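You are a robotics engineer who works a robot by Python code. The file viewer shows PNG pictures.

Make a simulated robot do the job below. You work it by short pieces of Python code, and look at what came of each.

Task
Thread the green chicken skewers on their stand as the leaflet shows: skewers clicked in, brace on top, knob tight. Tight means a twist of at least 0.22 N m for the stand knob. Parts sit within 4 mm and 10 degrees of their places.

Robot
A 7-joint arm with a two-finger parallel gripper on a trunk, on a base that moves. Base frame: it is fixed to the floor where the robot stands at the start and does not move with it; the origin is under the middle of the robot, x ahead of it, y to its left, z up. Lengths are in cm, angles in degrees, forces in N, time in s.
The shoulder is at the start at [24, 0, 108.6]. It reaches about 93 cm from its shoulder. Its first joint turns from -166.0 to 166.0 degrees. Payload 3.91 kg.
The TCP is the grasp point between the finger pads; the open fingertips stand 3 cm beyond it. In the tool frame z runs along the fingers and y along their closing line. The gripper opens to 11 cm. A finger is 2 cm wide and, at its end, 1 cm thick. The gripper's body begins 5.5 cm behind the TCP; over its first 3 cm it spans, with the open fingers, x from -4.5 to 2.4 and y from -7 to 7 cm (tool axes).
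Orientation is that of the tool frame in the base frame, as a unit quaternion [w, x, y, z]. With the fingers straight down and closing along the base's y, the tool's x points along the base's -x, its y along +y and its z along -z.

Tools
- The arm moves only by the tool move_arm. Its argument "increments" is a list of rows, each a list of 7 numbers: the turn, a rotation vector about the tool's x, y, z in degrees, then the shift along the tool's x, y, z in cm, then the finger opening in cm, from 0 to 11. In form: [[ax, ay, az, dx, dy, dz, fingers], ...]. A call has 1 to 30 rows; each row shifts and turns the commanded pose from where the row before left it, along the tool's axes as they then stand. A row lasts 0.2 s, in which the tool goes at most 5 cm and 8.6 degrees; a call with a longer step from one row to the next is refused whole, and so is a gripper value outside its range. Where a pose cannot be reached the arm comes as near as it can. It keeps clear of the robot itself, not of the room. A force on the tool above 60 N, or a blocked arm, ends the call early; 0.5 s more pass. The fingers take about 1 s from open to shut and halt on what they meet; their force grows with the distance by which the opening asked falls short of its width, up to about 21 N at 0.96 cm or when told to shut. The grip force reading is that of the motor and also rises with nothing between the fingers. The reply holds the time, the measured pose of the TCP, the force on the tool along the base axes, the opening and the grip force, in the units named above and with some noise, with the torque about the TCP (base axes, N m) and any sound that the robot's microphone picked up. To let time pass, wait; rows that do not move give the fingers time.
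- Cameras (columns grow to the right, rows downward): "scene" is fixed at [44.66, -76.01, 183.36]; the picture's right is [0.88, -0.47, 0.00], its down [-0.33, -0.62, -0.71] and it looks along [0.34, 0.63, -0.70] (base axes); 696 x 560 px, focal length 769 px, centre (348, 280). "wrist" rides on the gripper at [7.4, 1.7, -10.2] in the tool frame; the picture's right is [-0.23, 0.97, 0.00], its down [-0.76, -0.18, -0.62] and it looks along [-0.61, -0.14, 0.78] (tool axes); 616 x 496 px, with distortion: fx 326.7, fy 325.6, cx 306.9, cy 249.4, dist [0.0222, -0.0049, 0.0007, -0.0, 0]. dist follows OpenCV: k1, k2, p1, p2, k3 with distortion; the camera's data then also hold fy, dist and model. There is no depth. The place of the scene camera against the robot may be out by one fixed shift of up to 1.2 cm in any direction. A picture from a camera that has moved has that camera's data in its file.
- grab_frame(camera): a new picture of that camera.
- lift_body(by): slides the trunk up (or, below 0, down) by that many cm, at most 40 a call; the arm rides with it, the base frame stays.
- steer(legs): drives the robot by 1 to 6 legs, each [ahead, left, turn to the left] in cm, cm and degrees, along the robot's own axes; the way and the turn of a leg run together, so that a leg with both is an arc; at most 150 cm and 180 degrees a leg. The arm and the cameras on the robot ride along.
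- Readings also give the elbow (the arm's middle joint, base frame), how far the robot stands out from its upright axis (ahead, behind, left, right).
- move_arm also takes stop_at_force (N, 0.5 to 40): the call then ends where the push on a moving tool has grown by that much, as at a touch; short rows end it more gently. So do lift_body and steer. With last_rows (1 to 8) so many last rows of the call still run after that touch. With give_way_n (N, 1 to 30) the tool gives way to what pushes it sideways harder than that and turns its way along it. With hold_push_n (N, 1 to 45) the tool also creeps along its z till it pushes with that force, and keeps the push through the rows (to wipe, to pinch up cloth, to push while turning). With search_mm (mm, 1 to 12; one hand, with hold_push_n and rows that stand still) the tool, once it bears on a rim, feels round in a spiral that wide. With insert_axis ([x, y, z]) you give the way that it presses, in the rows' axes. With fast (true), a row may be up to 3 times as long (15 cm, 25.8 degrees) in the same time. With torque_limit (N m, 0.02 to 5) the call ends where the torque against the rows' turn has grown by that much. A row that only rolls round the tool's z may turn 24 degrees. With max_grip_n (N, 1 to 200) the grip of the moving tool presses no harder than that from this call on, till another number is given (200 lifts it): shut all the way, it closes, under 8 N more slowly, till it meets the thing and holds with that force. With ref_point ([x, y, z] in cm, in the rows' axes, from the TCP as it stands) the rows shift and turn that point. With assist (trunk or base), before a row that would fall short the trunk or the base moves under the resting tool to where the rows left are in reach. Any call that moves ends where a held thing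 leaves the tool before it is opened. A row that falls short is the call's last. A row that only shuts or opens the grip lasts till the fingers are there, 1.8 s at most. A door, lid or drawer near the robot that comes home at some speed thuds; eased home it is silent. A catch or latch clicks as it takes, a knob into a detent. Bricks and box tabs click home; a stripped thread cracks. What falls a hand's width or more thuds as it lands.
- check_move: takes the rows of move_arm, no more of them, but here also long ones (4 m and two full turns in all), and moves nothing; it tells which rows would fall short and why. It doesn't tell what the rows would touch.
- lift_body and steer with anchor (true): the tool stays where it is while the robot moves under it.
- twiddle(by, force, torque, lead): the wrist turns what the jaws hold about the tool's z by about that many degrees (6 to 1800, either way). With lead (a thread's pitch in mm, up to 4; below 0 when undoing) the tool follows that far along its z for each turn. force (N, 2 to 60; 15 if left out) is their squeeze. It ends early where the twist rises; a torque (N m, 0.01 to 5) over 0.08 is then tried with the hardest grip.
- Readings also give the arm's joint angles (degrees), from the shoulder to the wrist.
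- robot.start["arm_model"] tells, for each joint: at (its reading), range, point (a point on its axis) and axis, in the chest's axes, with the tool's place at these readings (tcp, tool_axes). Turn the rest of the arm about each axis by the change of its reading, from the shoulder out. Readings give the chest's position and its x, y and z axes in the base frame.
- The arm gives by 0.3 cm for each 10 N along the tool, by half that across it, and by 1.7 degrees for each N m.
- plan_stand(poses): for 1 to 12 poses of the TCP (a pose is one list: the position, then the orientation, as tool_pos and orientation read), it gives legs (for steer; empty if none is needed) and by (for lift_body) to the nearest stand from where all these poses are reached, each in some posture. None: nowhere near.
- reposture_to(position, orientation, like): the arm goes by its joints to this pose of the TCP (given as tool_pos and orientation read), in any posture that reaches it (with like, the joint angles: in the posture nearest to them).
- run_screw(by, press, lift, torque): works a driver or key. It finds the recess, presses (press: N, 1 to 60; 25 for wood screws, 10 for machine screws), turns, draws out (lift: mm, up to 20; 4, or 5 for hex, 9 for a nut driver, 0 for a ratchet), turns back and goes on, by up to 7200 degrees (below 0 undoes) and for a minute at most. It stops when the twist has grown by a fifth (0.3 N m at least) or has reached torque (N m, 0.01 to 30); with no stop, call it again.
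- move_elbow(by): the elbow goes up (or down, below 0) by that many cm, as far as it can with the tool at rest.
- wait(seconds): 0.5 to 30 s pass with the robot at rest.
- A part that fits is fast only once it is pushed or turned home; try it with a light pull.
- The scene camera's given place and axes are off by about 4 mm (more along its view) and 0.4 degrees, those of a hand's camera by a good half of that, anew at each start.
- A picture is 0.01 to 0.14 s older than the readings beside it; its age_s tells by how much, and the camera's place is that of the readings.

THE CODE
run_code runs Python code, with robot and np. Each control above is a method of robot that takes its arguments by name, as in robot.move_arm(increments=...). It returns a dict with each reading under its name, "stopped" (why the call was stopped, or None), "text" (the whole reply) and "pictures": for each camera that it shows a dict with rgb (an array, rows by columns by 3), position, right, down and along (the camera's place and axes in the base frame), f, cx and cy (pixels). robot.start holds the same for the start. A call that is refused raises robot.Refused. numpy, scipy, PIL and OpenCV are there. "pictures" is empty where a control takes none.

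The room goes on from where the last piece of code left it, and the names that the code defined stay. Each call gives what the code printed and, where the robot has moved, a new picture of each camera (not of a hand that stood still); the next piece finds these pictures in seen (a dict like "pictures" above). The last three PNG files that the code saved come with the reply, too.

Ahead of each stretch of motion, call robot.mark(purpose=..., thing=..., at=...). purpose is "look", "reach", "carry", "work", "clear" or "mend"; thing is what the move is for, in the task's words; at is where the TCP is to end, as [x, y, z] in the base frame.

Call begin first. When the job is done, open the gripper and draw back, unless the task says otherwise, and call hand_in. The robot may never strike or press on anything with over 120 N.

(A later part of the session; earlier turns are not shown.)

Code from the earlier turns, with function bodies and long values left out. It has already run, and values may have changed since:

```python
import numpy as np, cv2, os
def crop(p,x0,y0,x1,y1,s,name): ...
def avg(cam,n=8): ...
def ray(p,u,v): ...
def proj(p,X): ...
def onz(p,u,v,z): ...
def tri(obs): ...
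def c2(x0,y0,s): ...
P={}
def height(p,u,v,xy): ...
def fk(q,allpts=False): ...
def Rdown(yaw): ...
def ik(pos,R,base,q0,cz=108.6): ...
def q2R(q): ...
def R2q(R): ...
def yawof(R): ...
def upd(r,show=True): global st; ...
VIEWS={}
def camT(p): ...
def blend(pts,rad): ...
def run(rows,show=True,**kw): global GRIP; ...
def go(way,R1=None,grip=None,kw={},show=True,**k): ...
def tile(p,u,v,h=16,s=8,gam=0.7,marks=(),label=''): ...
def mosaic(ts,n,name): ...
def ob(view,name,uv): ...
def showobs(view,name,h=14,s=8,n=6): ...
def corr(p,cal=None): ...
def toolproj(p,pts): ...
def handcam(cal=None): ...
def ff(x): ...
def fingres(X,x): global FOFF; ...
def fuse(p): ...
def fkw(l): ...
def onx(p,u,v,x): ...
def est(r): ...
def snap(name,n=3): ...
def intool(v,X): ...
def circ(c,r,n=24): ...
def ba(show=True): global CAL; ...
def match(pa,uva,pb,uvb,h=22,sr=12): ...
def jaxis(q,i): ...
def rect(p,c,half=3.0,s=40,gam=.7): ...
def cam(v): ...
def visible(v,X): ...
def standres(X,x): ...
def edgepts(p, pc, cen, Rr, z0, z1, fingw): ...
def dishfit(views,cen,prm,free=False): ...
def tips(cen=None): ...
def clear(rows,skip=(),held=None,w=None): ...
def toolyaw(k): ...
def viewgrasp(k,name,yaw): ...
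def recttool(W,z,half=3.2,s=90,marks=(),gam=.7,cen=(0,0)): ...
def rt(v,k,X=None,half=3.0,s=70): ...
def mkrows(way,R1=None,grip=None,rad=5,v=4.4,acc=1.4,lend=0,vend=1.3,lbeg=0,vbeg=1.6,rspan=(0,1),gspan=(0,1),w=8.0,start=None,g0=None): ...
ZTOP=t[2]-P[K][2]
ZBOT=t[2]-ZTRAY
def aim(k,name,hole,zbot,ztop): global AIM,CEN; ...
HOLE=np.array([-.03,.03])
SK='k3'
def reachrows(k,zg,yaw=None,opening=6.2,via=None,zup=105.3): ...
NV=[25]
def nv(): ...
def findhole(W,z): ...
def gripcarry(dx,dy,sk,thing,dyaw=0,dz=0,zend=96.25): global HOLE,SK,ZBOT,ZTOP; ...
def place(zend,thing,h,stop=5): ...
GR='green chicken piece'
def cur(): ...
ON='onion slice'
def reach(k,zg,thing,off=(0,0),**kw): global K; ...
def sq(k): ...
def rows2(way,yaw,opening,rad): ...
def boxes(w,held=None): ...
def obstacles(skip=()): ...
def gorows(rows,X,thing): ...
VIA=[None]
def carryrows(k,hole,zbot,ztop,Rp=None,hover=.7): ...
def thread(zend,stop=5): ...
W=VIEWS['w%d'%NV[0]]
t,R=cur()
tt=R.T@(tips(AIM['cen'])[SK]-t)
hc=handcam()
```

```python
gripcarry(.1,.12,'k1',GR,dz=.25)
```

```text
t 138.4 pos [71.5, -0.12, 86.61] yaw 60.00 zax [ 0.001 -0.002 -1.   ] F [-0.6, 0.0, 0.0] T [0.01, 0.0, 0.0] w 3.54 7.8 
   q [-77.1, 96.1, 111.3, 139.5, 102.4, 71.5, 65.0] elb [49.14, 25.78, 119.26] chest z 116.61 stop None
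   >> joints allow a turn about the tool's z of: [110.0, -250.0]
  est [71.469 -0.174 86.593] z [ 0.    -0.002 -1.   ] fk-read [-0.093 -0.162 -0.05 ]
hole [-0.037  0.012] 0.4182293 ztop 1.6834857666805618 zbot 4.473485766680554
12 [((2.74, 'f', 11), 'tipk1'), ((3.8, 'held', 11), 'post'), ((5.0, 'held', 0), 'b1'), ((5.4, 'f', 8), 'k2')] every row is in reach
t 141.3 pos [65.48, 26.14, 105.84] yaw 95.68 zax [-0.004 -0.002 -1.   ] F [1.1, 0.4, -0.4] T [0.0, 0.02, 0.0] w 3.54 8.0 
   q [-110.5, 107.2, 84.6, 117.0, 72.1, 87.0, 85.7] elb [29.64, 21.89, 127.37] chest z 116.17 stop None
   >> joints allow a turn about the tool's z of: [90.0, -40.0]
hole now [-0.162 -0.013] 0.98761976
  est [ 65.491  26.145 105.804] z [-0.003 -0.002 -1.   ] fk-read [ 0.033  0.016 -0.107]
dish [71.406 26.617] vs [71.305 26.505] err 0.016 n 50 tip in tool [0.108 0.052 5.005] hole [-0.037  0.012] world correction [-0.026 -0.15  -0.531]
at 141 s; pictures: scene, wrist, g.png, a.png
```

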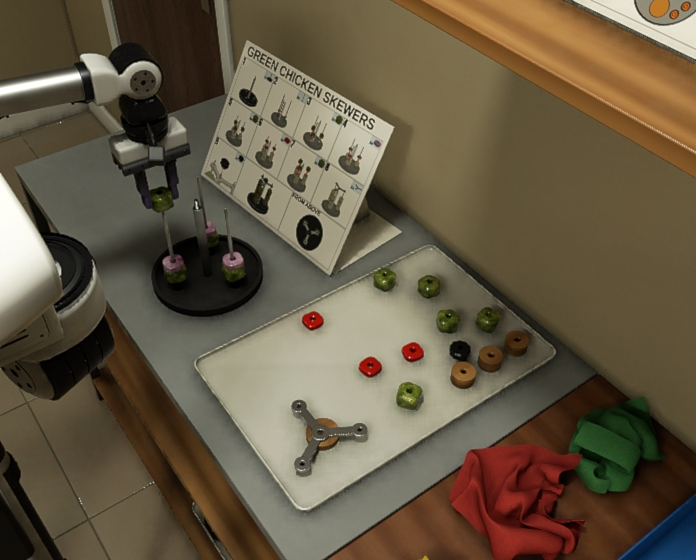

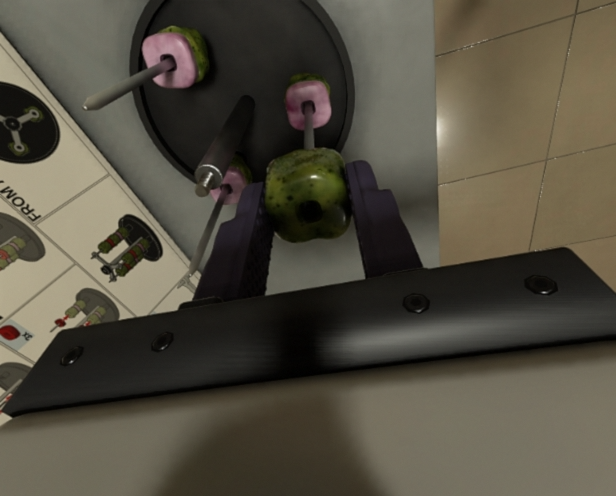

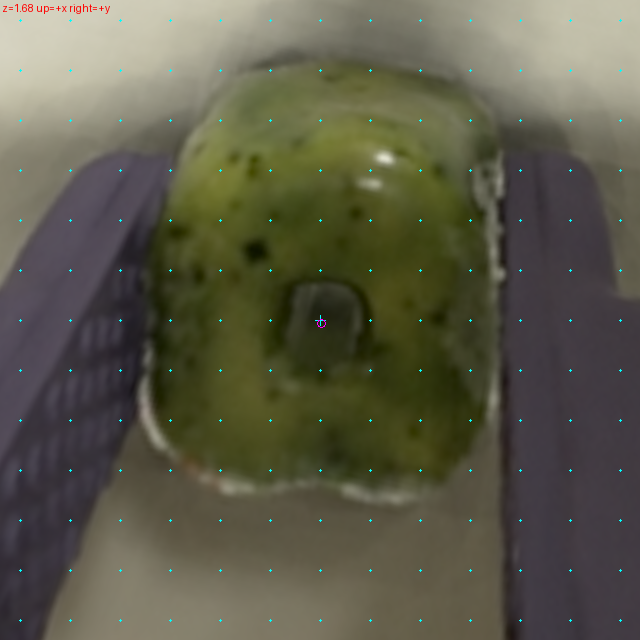

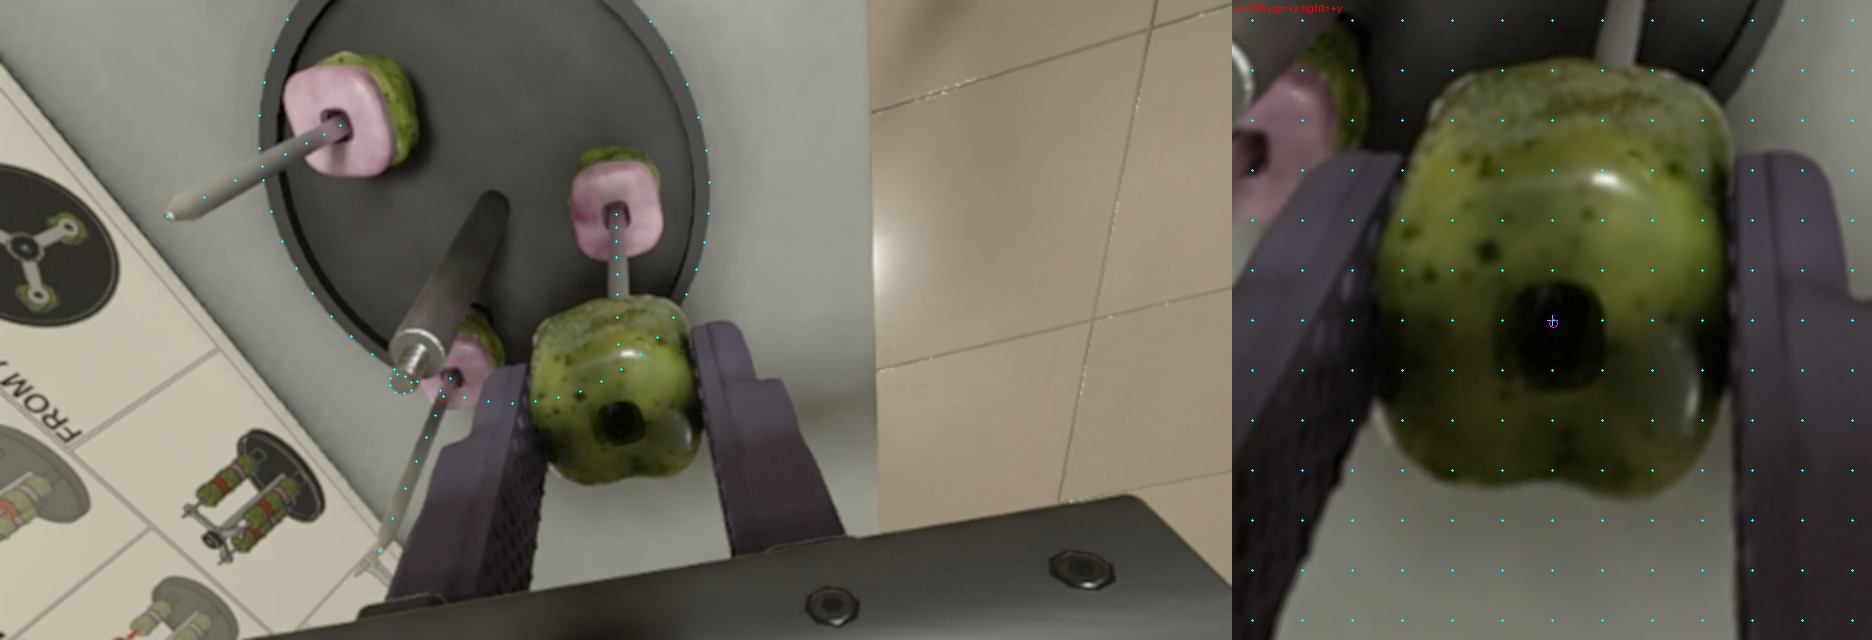

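```python
def sethole(h):
    global HOLE
    t,R=cur(); h=np.array(h,float); AIM['dw']=AIM['dw']+R@np.r_[HOLE-h,0]; HOLE=h; print('dw',AIM['dw'])
sethole([-.14,0])
place(96.25,GR,2.95,stop=6)
reach('g9',86.5,GR)
```

```text
dw [-0.028 -0.253 -0.531]
t 145.8 pos [65.27, 25.76, 96.12] yaw 95.59 zax [-0.003 -0.    -1.   ] F [-0.4, -0.7, -0.3] T [-0.02, -0.03, 0.02] w 3.54 7.8 
   q [-109.1, 100.9, 95.7, 120.0, 83.2, 79.8, 82.9] elb [30.02, 23.13, 122.9] chest z 116.17 stop None
   >> joints allow a turn about the tool's z of: [90.0, -190.0]
t 146.5 pos [65.28, 25.75, 96.12] yaw 95.59 zax [-0.003 -0.    -1.   ] F [0.6, -0.2, -0.3] T [-0.05, 0.01, 0.02] w 4.55 0.0 
   q [-109.1, 100.9, 95.8, 120.0, 83.2, 79.8, 82.9] elb [30.02, 23.13, 122.9] chest z 116.17 stop None
   >> mean force: [0.22, 0.06, 0.14]
   >> joints allow a turn about the tool's z of: [90.0, -190.0]
  est [65.316 25.771 96.083] z [-0.003 -0.001 -1.   ] fk-read [ 0.108  0.064 -0.111]
21 [((1.11, 'box', 0), 'tipk1'), ((1.51, 'f', 0), 'post'), ((2.19, 'f', 6), 'k2'), ((3.27, 'f', 20), 'r3')] every row is in reach
t 151.2 pos [89.39, -15.36, 86.46] yaw 123.03 zax [ 0.007 -0.004 -1.   ] F [0.0, 0.1, -0.1] T [0.01, 0.0, 0.01] w 6.18 0.1 
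   q [-36.3, 98.0, 110.4, 109.0, 89.1, 67.8, -5.9] elb [71.12, 13.01, 120.59] chest z 116.72 stop None
   >> joints allow a turn about the tool's z of: [170.0, -170.0]
  est [ 89.443 -15.318  86.532] z [ 0.007 -0.004 -1.   ] fk-read [0.159 0.125 0.216]
hole [0.062 0.162] 0.4202559
at 151 s; pictures: scene, wrist, p.png, a.png
```

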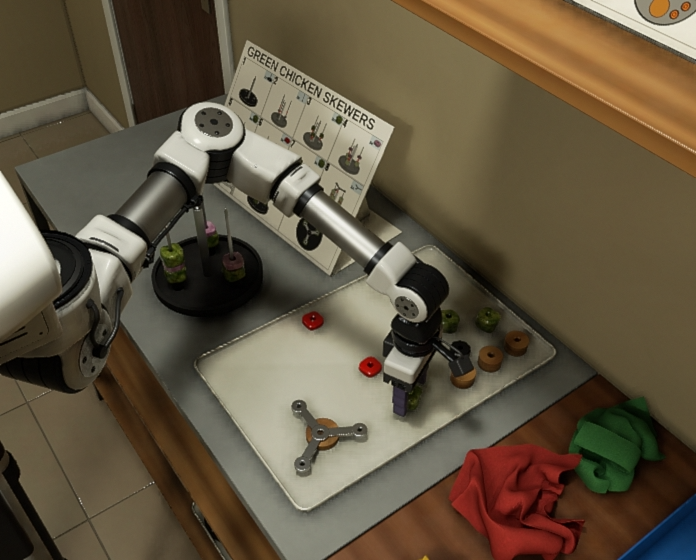

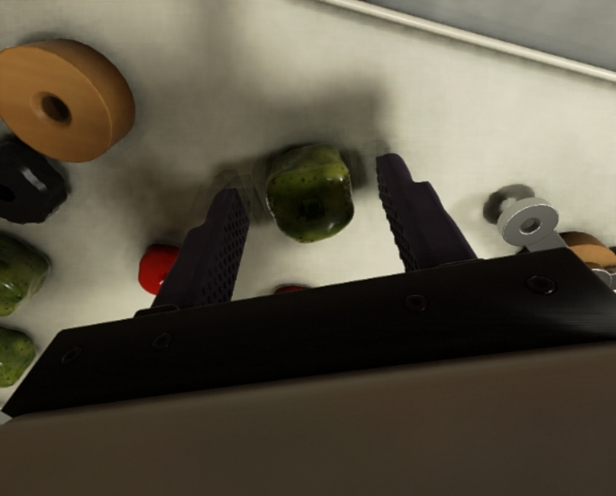

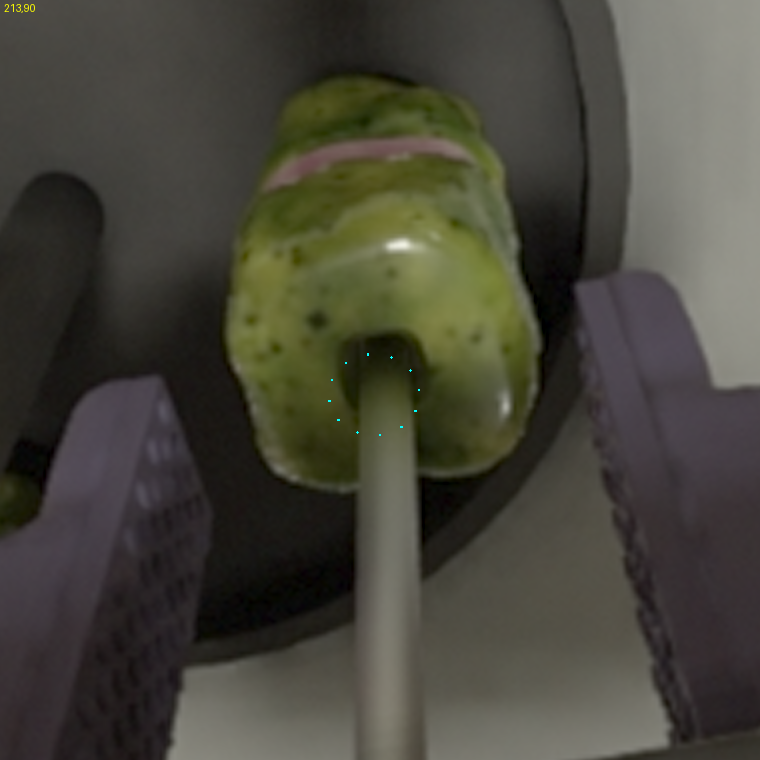

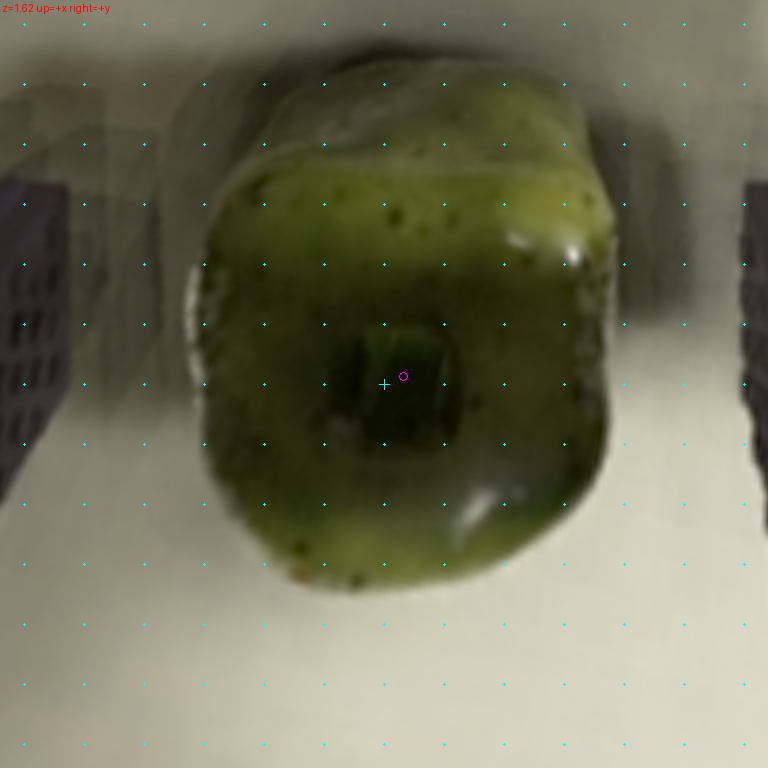

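```python
gripcarry(-.05,.11,'k3',GR)
```

```text
t 153.1 pos [89.26, -15.36, 86.63] yaw 123.03 zax [ 0.007 -0.004 -1.   ] F [-0.4, -0.5, -0.4] T [0.02, -0.01, 0.01] w 3.55 7.8 
   q [-36.3, 98.1, 110.4, 109.4, 89.2, 67.8, -6.2] elb [70.66, 12.84, 120.36] chest z 116.72 stop None
   >> joints allow a turn about the tool's z of: [170.0, -170.0]
  est [ 89.291 -15.353  86.658] z [ 0.007 -0.003 -1.   ] fk-read [0.092 0.021 0.083]
hole [0.088 0.062] 0.40503824 ztop 1.7457382878106387 zbot 4.53752692923355
17 [((1.4, 'held', 13), 'k2'), ((2.75, 'f', 16), 'tipk3'), ((2.83, 'held', 15), 'post'), ((4.39, 'f', 0), 'r3')] every row is in reach
t 157.0 pos [73.77, 32.0, 106.11] yaw 95.75 zax [-0.004  0.001 -1.   ] F [-0.2, 0.9, -0.2] T [0.02, 0.04, 0.0] w 3.55 8.2 
   q [-95.0, 104.5, 87.8, 97.1, 75.6, 90.6, 90.1] elb [38.56, 24.87, 125.52] chest z 116.39 stop None
   >> joints allow a turn about the tool's z of: [80.0, -100.0]
hole now [-0.062 -0.038] 0.9559136
  est [ 73.767  31.978 106.111] z [-0.005  0.003 -1.   ] fk-read [-0.009 -0.066  0.002]
dish [71.279 26.506] vs [71.305 26.505] err 0.008 n 50 tip in tool [ 0.017 -0.005  5.311] hole [0.088 0.062] world correction [ 0.056  0.078 -0.773]
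at 157 s; pictures: scene, wrist, g.png, a.png
```

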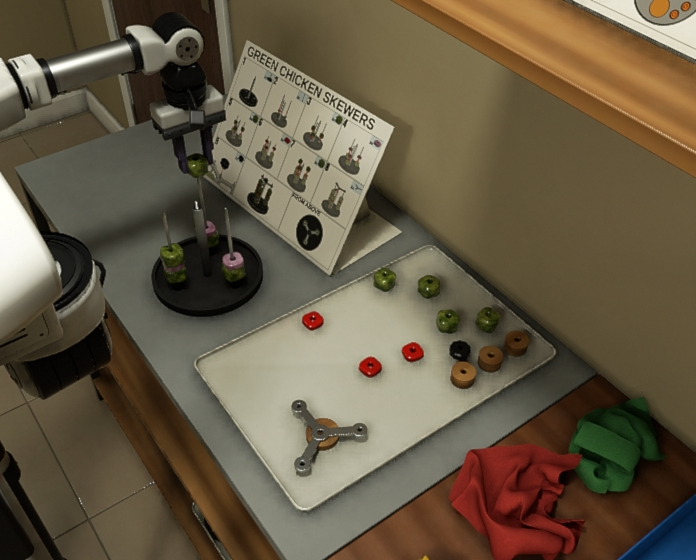

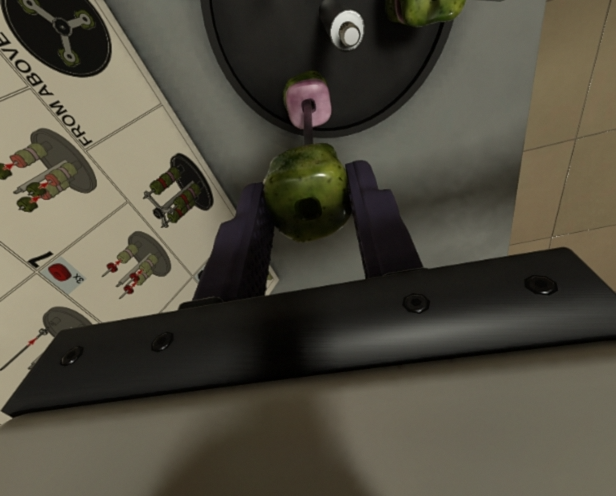

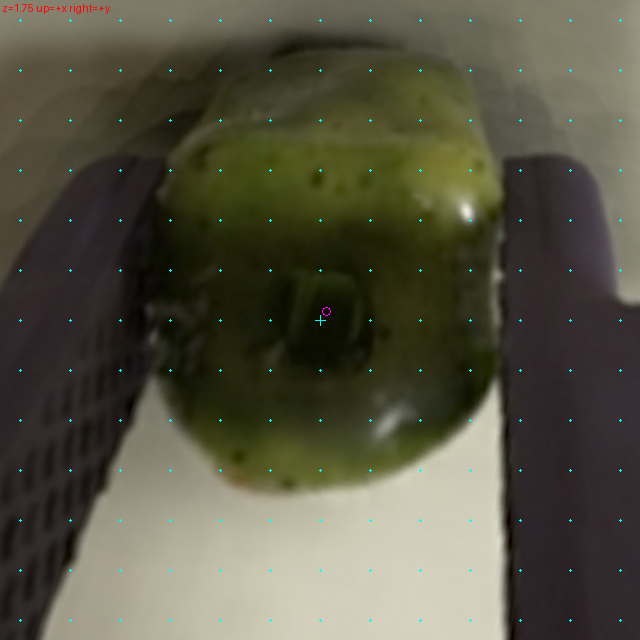

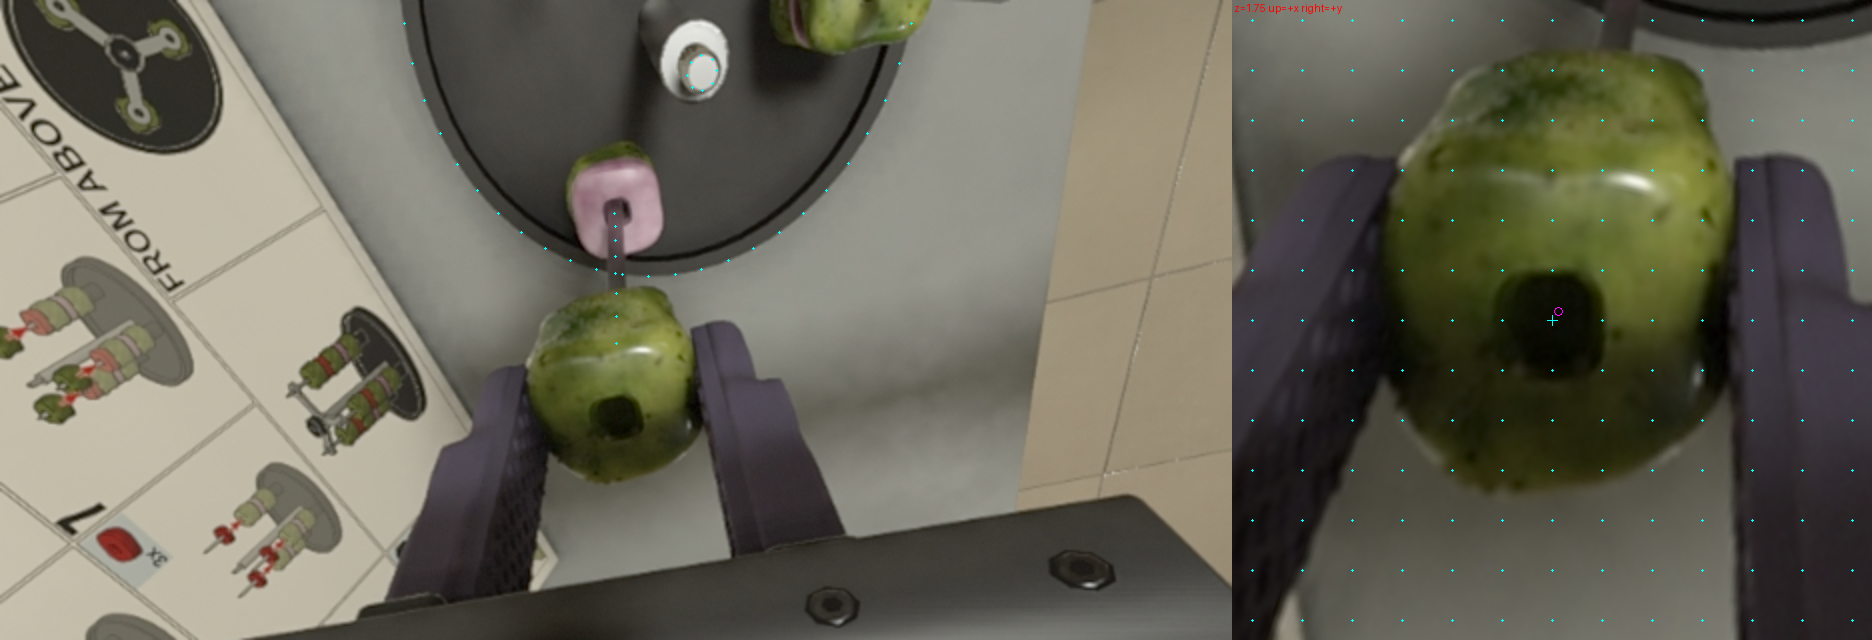

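```python
sethole([-.05,-.02])
place(96.25,GR,2.95,stop=6)
K='g4'; t,R=cur(); X=np.r_[P[K][:2],86.5]
way=[np.r_[t[:2],105.9],[80,23.5,105.3],[91.5,11,99.5],X+[0,0,7],X]
gorows(rows2(way,105,6.0,[2,3,6,3]),X,GR)
```

```text
dw [-0.012 -0.067 -0.773]
t 161.6 pos [73.88, 31.87, 96.34] yaw 95.75 zax [-0.004  0.004 -1.   ] F [0.0, -0.4, -0.9] T [0.01, 0.0, 0.0] w 3.55 7.2 
   q [-94.5, 97.6, 95.9, 99.4, 83.7, 83.3, 88.4] elb [38.34, 25.65, 120.86] chest z 116.39 stop None
   >> joints allow a turn about the tool's z of: [80.0, -260.0]
t 162.4 pos [73.87, 31.87, 96.33] yaw 95.75 zax [-0.004  0.004 -1.   ] F [0.2, 0.2, -1.1] T [0.02, -0.01, -0.01] w 4.55 0.0 
   q [-94.5, 97.6, 95.9, 99.4, 83.7, 83.2, 88.4] elb [38.34, 25.65, 120.86] chest z 116.39 stop None
   >> mean force: [-0.38, -0.15, -0.22]
   >> joints allow a turn about the tool's z of: [80.0, -260.0]
  est [73.856 31.881 96.311] z [-0.004  0.004 -1.   ] fk-read [-0.042  0.034 -0.057]
18 [((1.34, 'box', 0), 'tipk3'), ((1.49, 'f', 6), 'k2'), ((2.73, 'f', 5), 'post'), ((3.57, 'box', 13), 'leaf')] every row is in reach
t 166.7 pos [99.14, 9.33, 86.73] yaw 104.70 zax [-0.002  0.001 -1.   ] F [0.3, -0.1, 0.3] T [0.04, 0.0, 0.01] w 6.01 0.1 
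   q [-49.2, 90.8, 104.8, 79.3, 86.5, 75.6, 54.0] elb [65.04, 18.67, 115.94] chest z 116.39 stop None
   >> joints allow a turn about the tool's z of: [110.0, -240.0]
  est [99.106  9.307 86.733] z [-0.     0.002 -1.   ] fk-read [-0.102 -0.069  0.01 ]
hole [0.238 0.012] 0.49154127
at 167 s; pictures: scene, wrist, p.png, a.png
```

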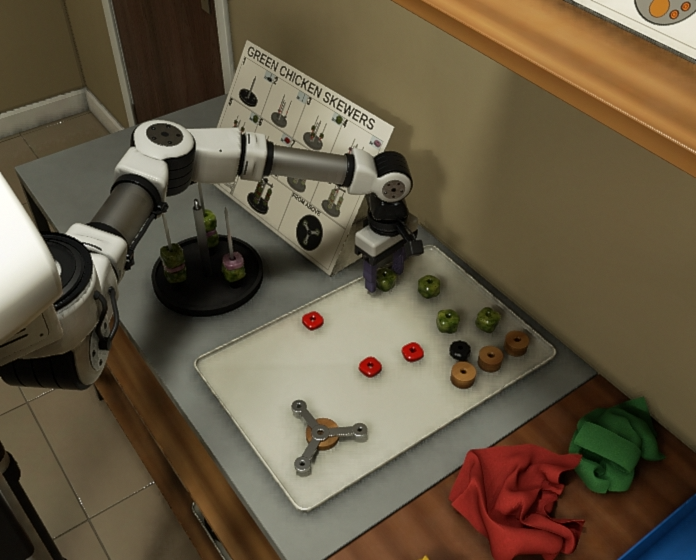

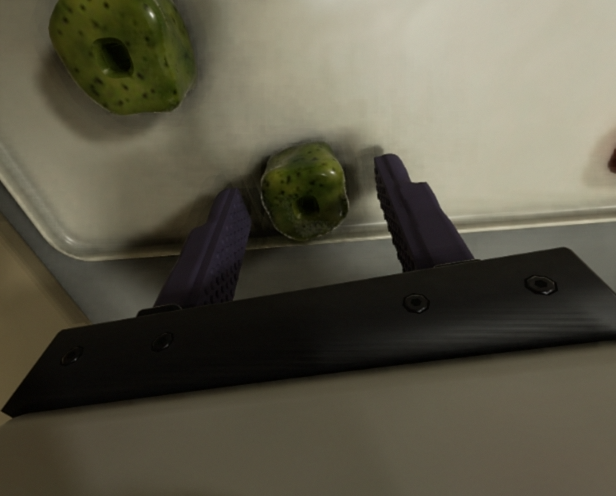

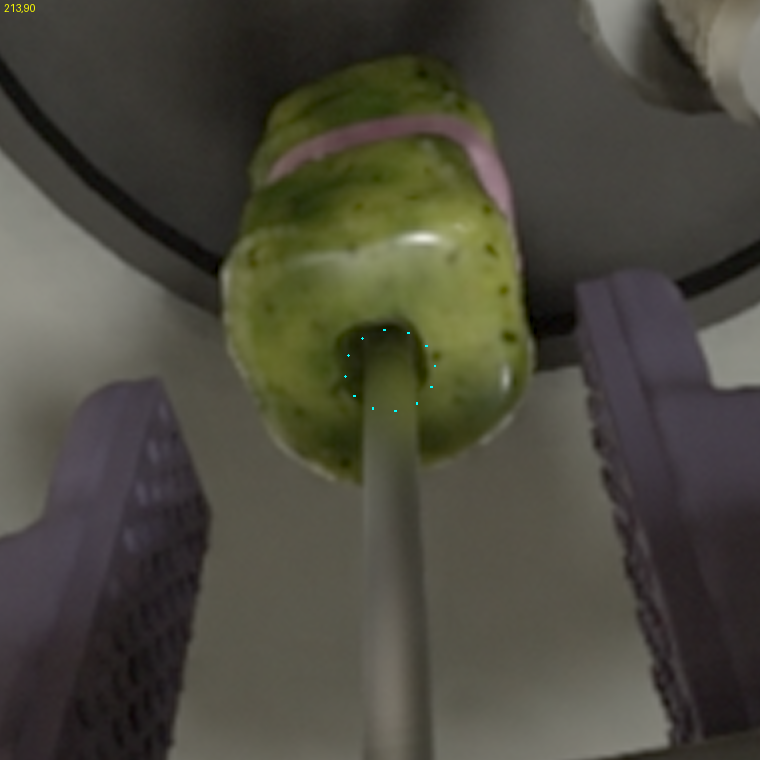

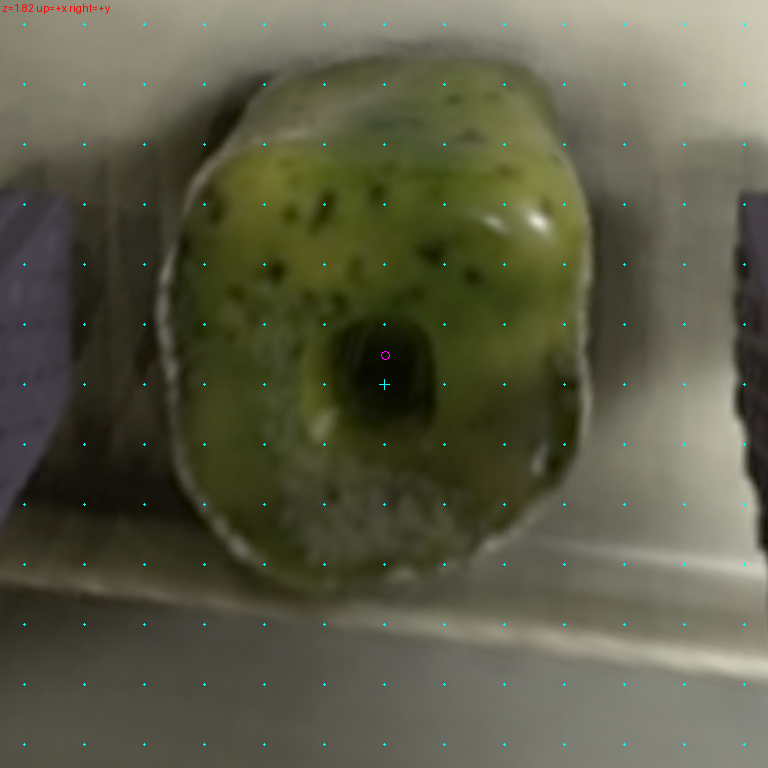

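```python
VIA[0]=[91,10.5,99]
gripcarry(.02,-.11,'k2',GR,dyaw=-3,dz=.2)
```

```text
t 168.4 pos [99.24, 9.32, 86.5] yaw 108.07 zax [ 0. -0. -1.] F [0.2, -0.6, 0.8] T [0.03, 0.01, 0.02] w 3.56 8.2 
   q [-48.9, 90.6, 105.0, 78.6, 86.4, 75.4, 51.0] elb [65.3, 18.31, 115.79] chest z 116.39 stop None
   >> joints allow a turn about the tool's z of: [120.0, -220.0]
  est [99.23   9.331 86.495] z [ 0.  0. -1.] fk-read [-0.029  0.034 -0.014]
hole [-0.037  0.037] 0.64962816 ztop 1.5792433744284295 zbot 4.375451317285524
12 [((2.65, 'f', 11), 'tipk2'), ((3.04, 'held', 0), 'g6'), ((3.29, 'held', 11), 'post'), ((3.33, 'box', 2), 'leaf')] every row is in reach
t 171.1 pos [74.81, 21.45, 105.68] yaw 95.75 zax [ 0.004 -0.004 -1.   ] F [-1.0, 0.2, -0.1] T [0.01, -0.03, -0.01] w 3.56 7.7 
   q [-94.6, 105.5, 85.4, 112.6, 73.8, 88.0, 74.1] elb [38.53, 24.52, 126.5] chest z 116.39 stop None
   >> joints allow a turn about the tool's z of: [100.0, -70.0]
hole now [0.013 0.087] 0.6593674
  est [ 74.798  21.492 105.656] z [ 0.004 -0.004 -1.   ] fk-read [-0.035  0.126 -0.072]
dish [71.157 26.342] vs [71.305 26.505] err 0.014 n 63 tip in tool [-0.011  0.158  4.855] hole [-0.037  0.037] world correction [-0.115 -0.04  -0.48 ]
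at 171 s; pictures: scene, wrist, g.png, a.png
```

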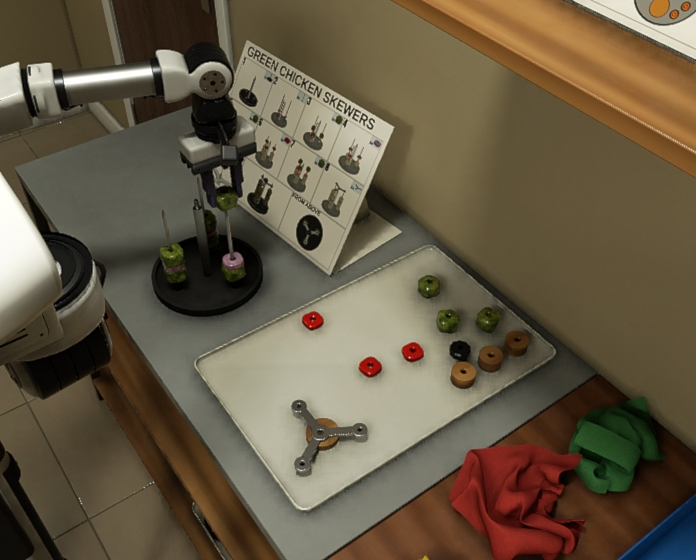

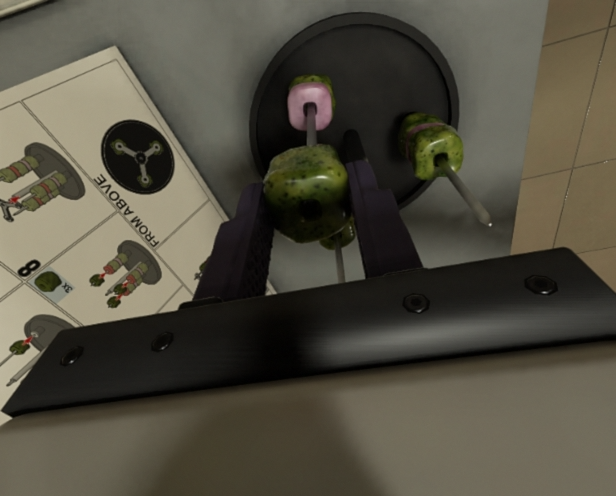

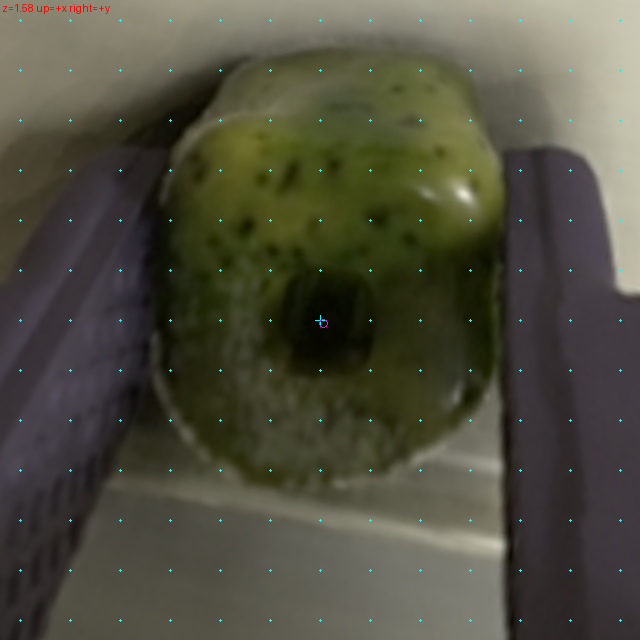

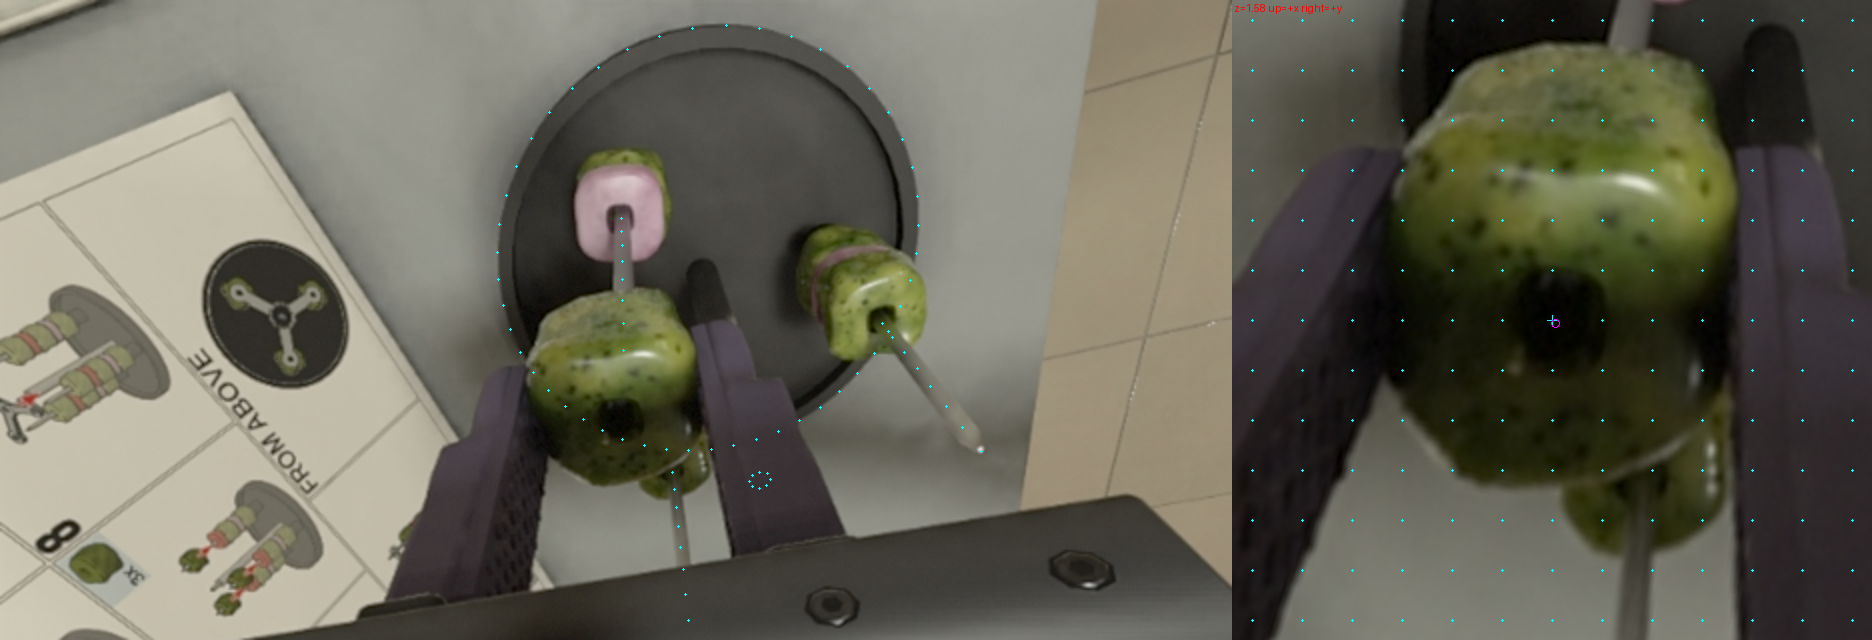

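```python
sethole([-.03,.01])
place(96.25,GR,2.95,stop=6)
RD='red pepper slice'
reach('r1',85.65,RD,opening=5.8)
```

```text
dw [-0.143 -0.036 -0.48 ]
t 175.5 pos [74.72, 21.7, 96.3] yaw 95.75 zax [ 0.002 -0.001 -1.   ] F [0.2, -1.3, -0.9] T [0.04, -0.03, 0.0] w 3.56 8.2 
   q [-93.7, 99.3, 95.3, 114.8, 83.6, 81.2, 72.4] elb [39.12, 25.67, 121.96] chest z 116.39 stop None
   >> joints allow a turn about the tool's z of: [100.0, -230.0]
t 176.3 pos [74.59, 21.62, 96.31] yaw 95.75 zax [ 0.002 -0.001 -1.   ] F [0.0, 0.5, 0.5] T [-0.01, 0.02, -0.01] w 4.56 0.0 
   q [-93.8, 99.3, 95.3, 115.0, 83.7, 81.1, 72.2] elb [39.12, 25.67, 121.96] chest z 116.39 stop None
   >> mean force: [0.17, 0.09, 0.25]
   >> joints allow a turn about the tool's z of: [100.0, -230.0]
  est [74.599 21.612 96.31 ] z [ 0.003 -0.001 -1.   ] fk-read [ 0.028 -0.025  0.   ]
15 [((1.32, 'body', 0), 'tipk2'), ((2.03, 'box', 0), 'post'), ((3.99, 'body', 0), 'k1'), ((4.94, 'f', 0), 'stk1')] every row is in reach
t 179.7 pos [83.57, 7.02, 85.81] yaw 97.87 zax [-0.003 -0.    -1.   ] F [0.0, 0.3, -0.1] T [0.0, 0.0, -0.05] w 5.85 0.1 
   q [-69.2, 93.7, 108.2, 114.0, 93.8, 72.0, 45.5] elb [54.27, 24.53, 117.38] chest z 116.39 stop None
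   >> joints allow a turn about the tool's z of: [120.0, -220.0]
  est [83.525  6.988 85.758] z [-0.004 -0.001 -1.   ] fk-read [-0.136 -0.096 -0.155]
hole [-0.037  0.212] 0.5314564
at 180 s; pictures: scene, wrist, p.png, a.png
```

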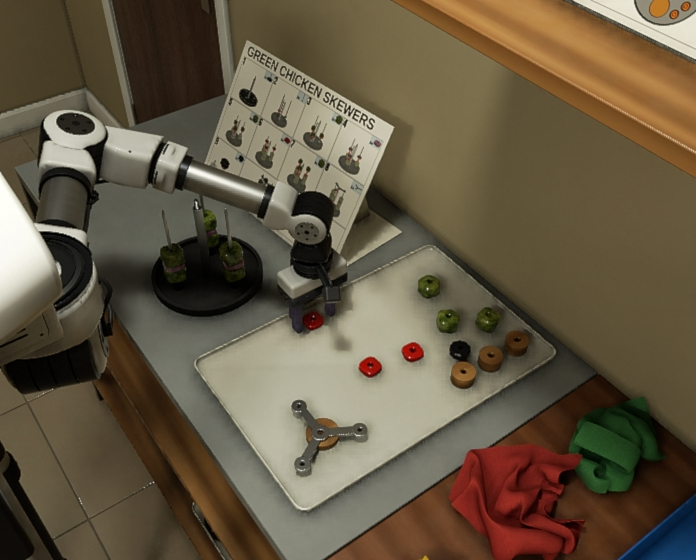

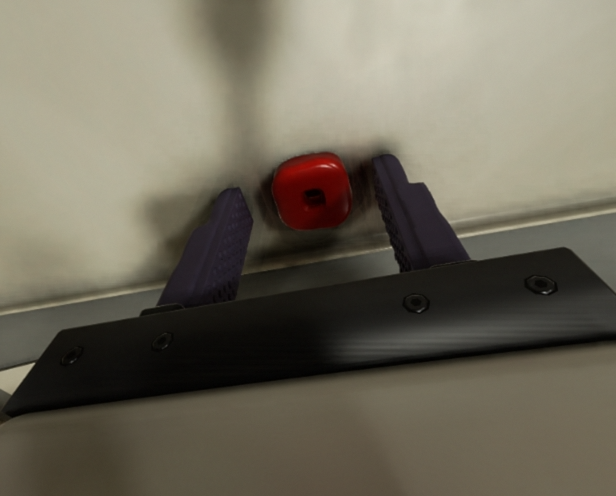

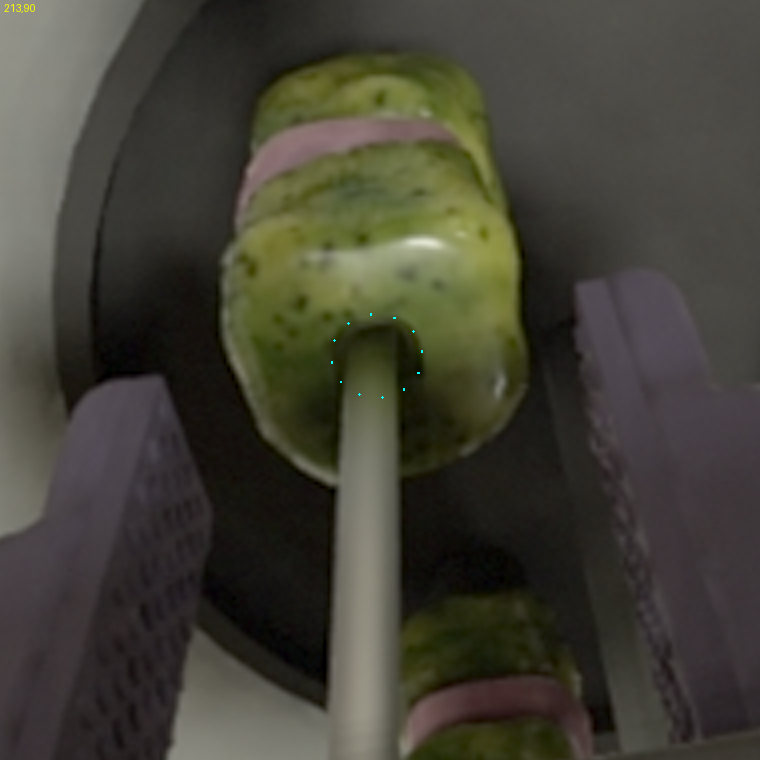

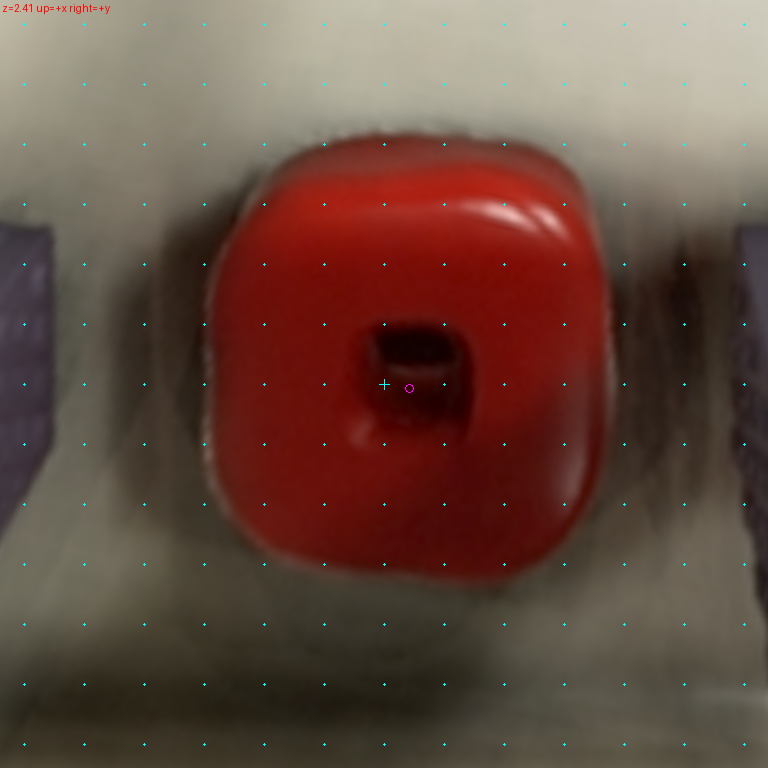

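```python
gripcarry(-.03,.2,'k3',RD,dz=.15,zend=96.1)
```

```text
t 181.8 pos [83.27, 7.02, 85.7] yaw 97.87 zax [-0.003 -0.    -1.   ] F [0.2, 0.4, -0.4] T [0.0, 0.04, -0.03] w 3.38 8.2 
   q [-69.5, 93.7, 108.4, 114.4, 94.1, 71.9, 45.4] elb [53.66, 24.59, 117.65] chest z 116.39 stop None
   >> joints allow a turn about the tool's z of: [120.0, -220.0]
  est [83.244  7.003 85.647] z [-0.004 -0.001 -1.   ] fk-read [-0.078 -0.052 -0.16 ]
hole [-0.012  0.037] 0.5942882 ztop 2.2969676128226553 zbot 3.5266603809177326
13 [((1.45, 'held', 8), 'k2'), ((2.09, 'f', 12), 'tipk3'), ((2.86, 'held', 11), 'post'), ((6.98, 'f', 11), 'k1')] every row is in reach
t 184.8 pos [73.64, 32.17, 104.94] yaw 95.84 zax [ 0.002 -0.001 -1.   ] F [0.6, 0.1, -0.8] T [0.0, 0.02, -0.02] w 3.36 8.3 
   q [-95.3, 103.4, 88.3, 97.5, 76.5, 89.8, 90.1] elb [38.25, 24.81, 124.61] chest z 116.31 stop None
   >> joints allow a turn about the tool's z of: [80.0, -120.0]
hole now [0.062 0.012] 0.3871156
  est [ 73.674  32.165 104.958] z [ 0.002 -0.001 -1.   ] fk-read [ 0.101 -0.016  0.055]
dish [71.3   26.575] vs [71.305 26.505] err 0.007 n 45 tip in tool [ 0.127 -0.076  4.158] hole [-0.012  0.037] world correction [ 0.128 -0.128 -0.632]
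at 185 s; pictures: scene, wrist, g.png, a.png
```

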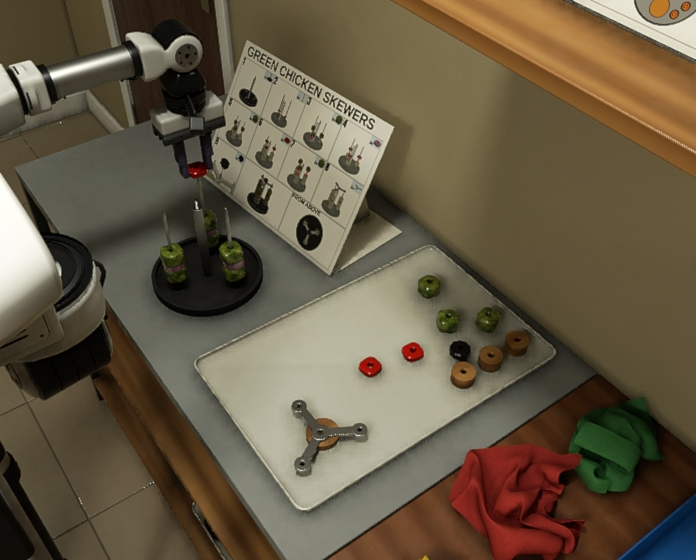

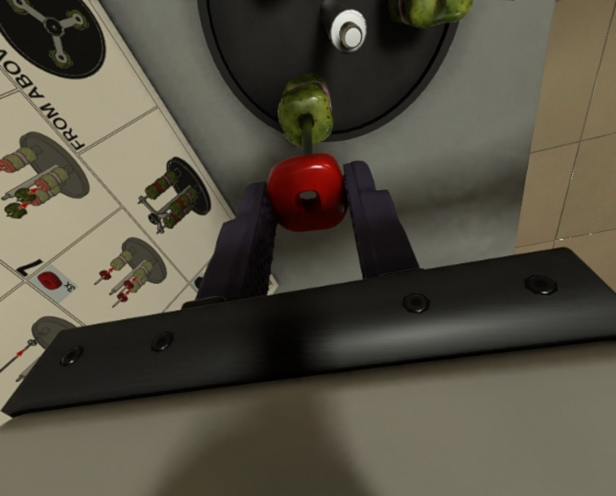

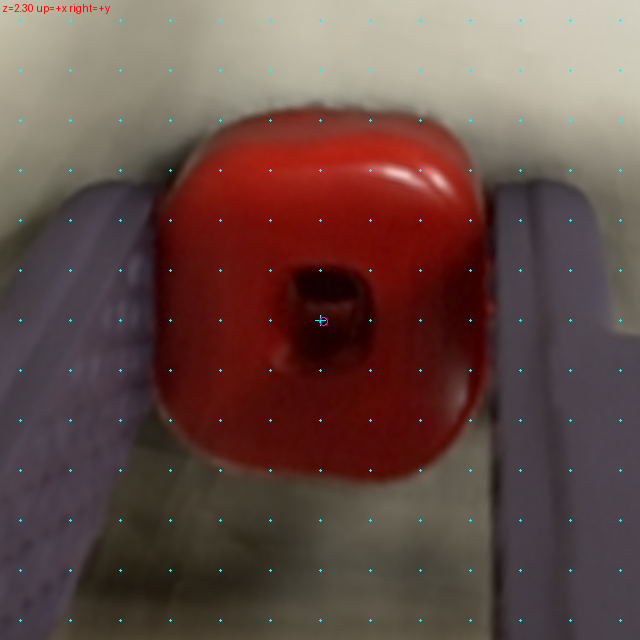

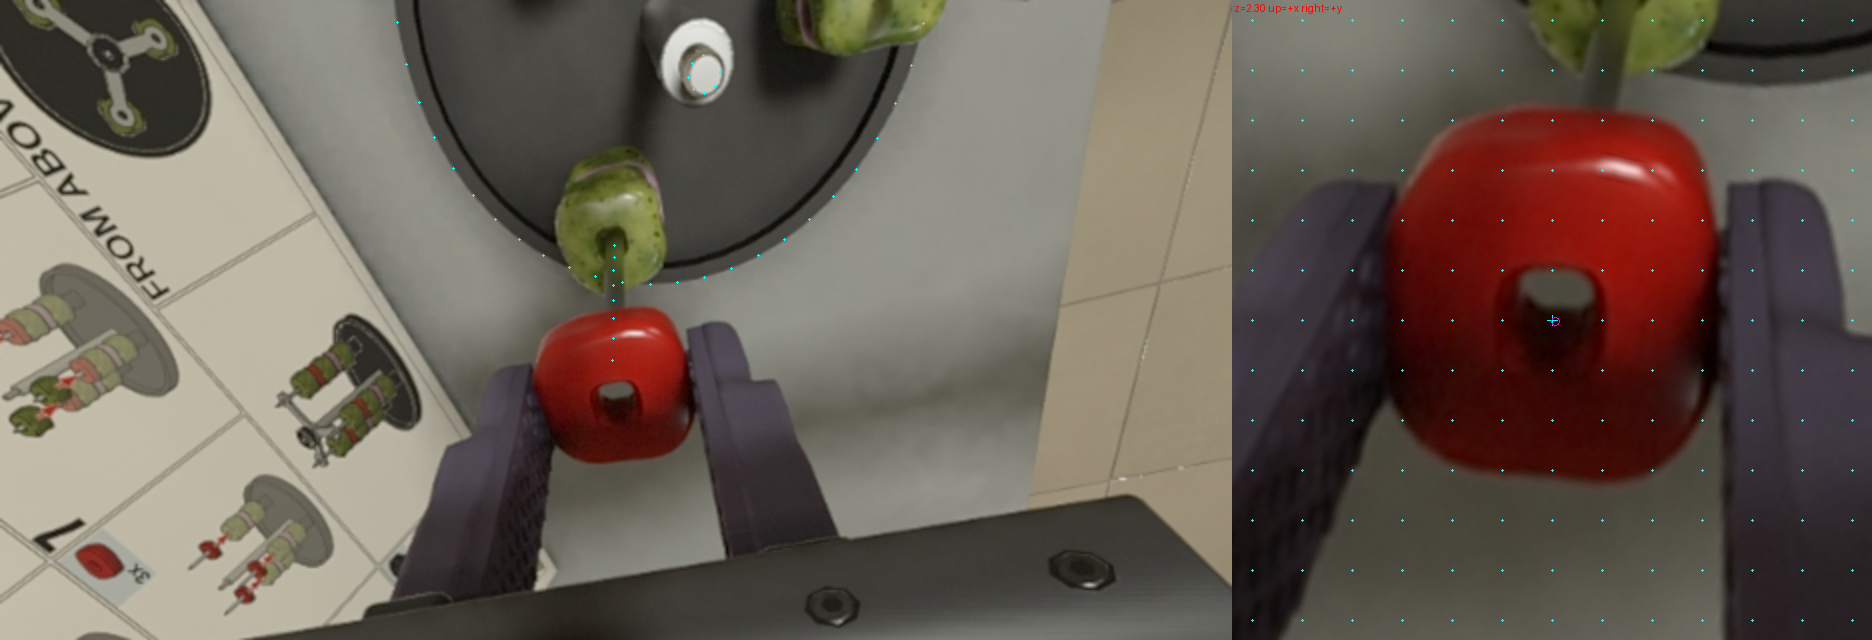

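```python
sethole([0,.01])
place(96.15,RD,1.15,stop=6)
reach('r2',85.6,RD,opening=5.8)
```

```text
dw [ 0.099 -0.118 -0.632]
t 187.6 pos [73.8, 31.97, 100.64] yaw 95.75 zax [ 0.001  0.002 -1.   ] F [-0.2, 1.7, -1.1] T [0.05, -0.01, -0.01] w 3.36 8.2 
   q [-95.2, 100.4, 91.9, 99.3, 80.2, 86.4, 88.8] elb [38.16, 25.36, 122.8] chest z 116.31 stop stopped in row 12: the force on the tool changed by as much as was asked; the commanded pose now lies on the row's line, as far along as the tool got
   >> joints allow a turn about the tool's z of: [80.0, -180.0]
   >> stopped in row 12: the force on the tool changed by as much as was asked; the commanded pose now lies on the row's line, as far along as the tool got
Traceback (most recent call last):
  File "code71", line 3, in <module>
    place(96.15,RD,1.15,stop=6)
    ~~~~~^^^^^^^^^^^^^^^^^^^^^^
  File "code48", line 5, in place
    if r['stopped'] is not None and t[2]>zend+.9: raise RuntimeError('stopped early')
                                                  ^^^^^^^^^^^^^^^^^^^^^^^^^^^^^^^^^^^
RuntimeError: stopped early
at 188 s; pictures: scene, wrist
```

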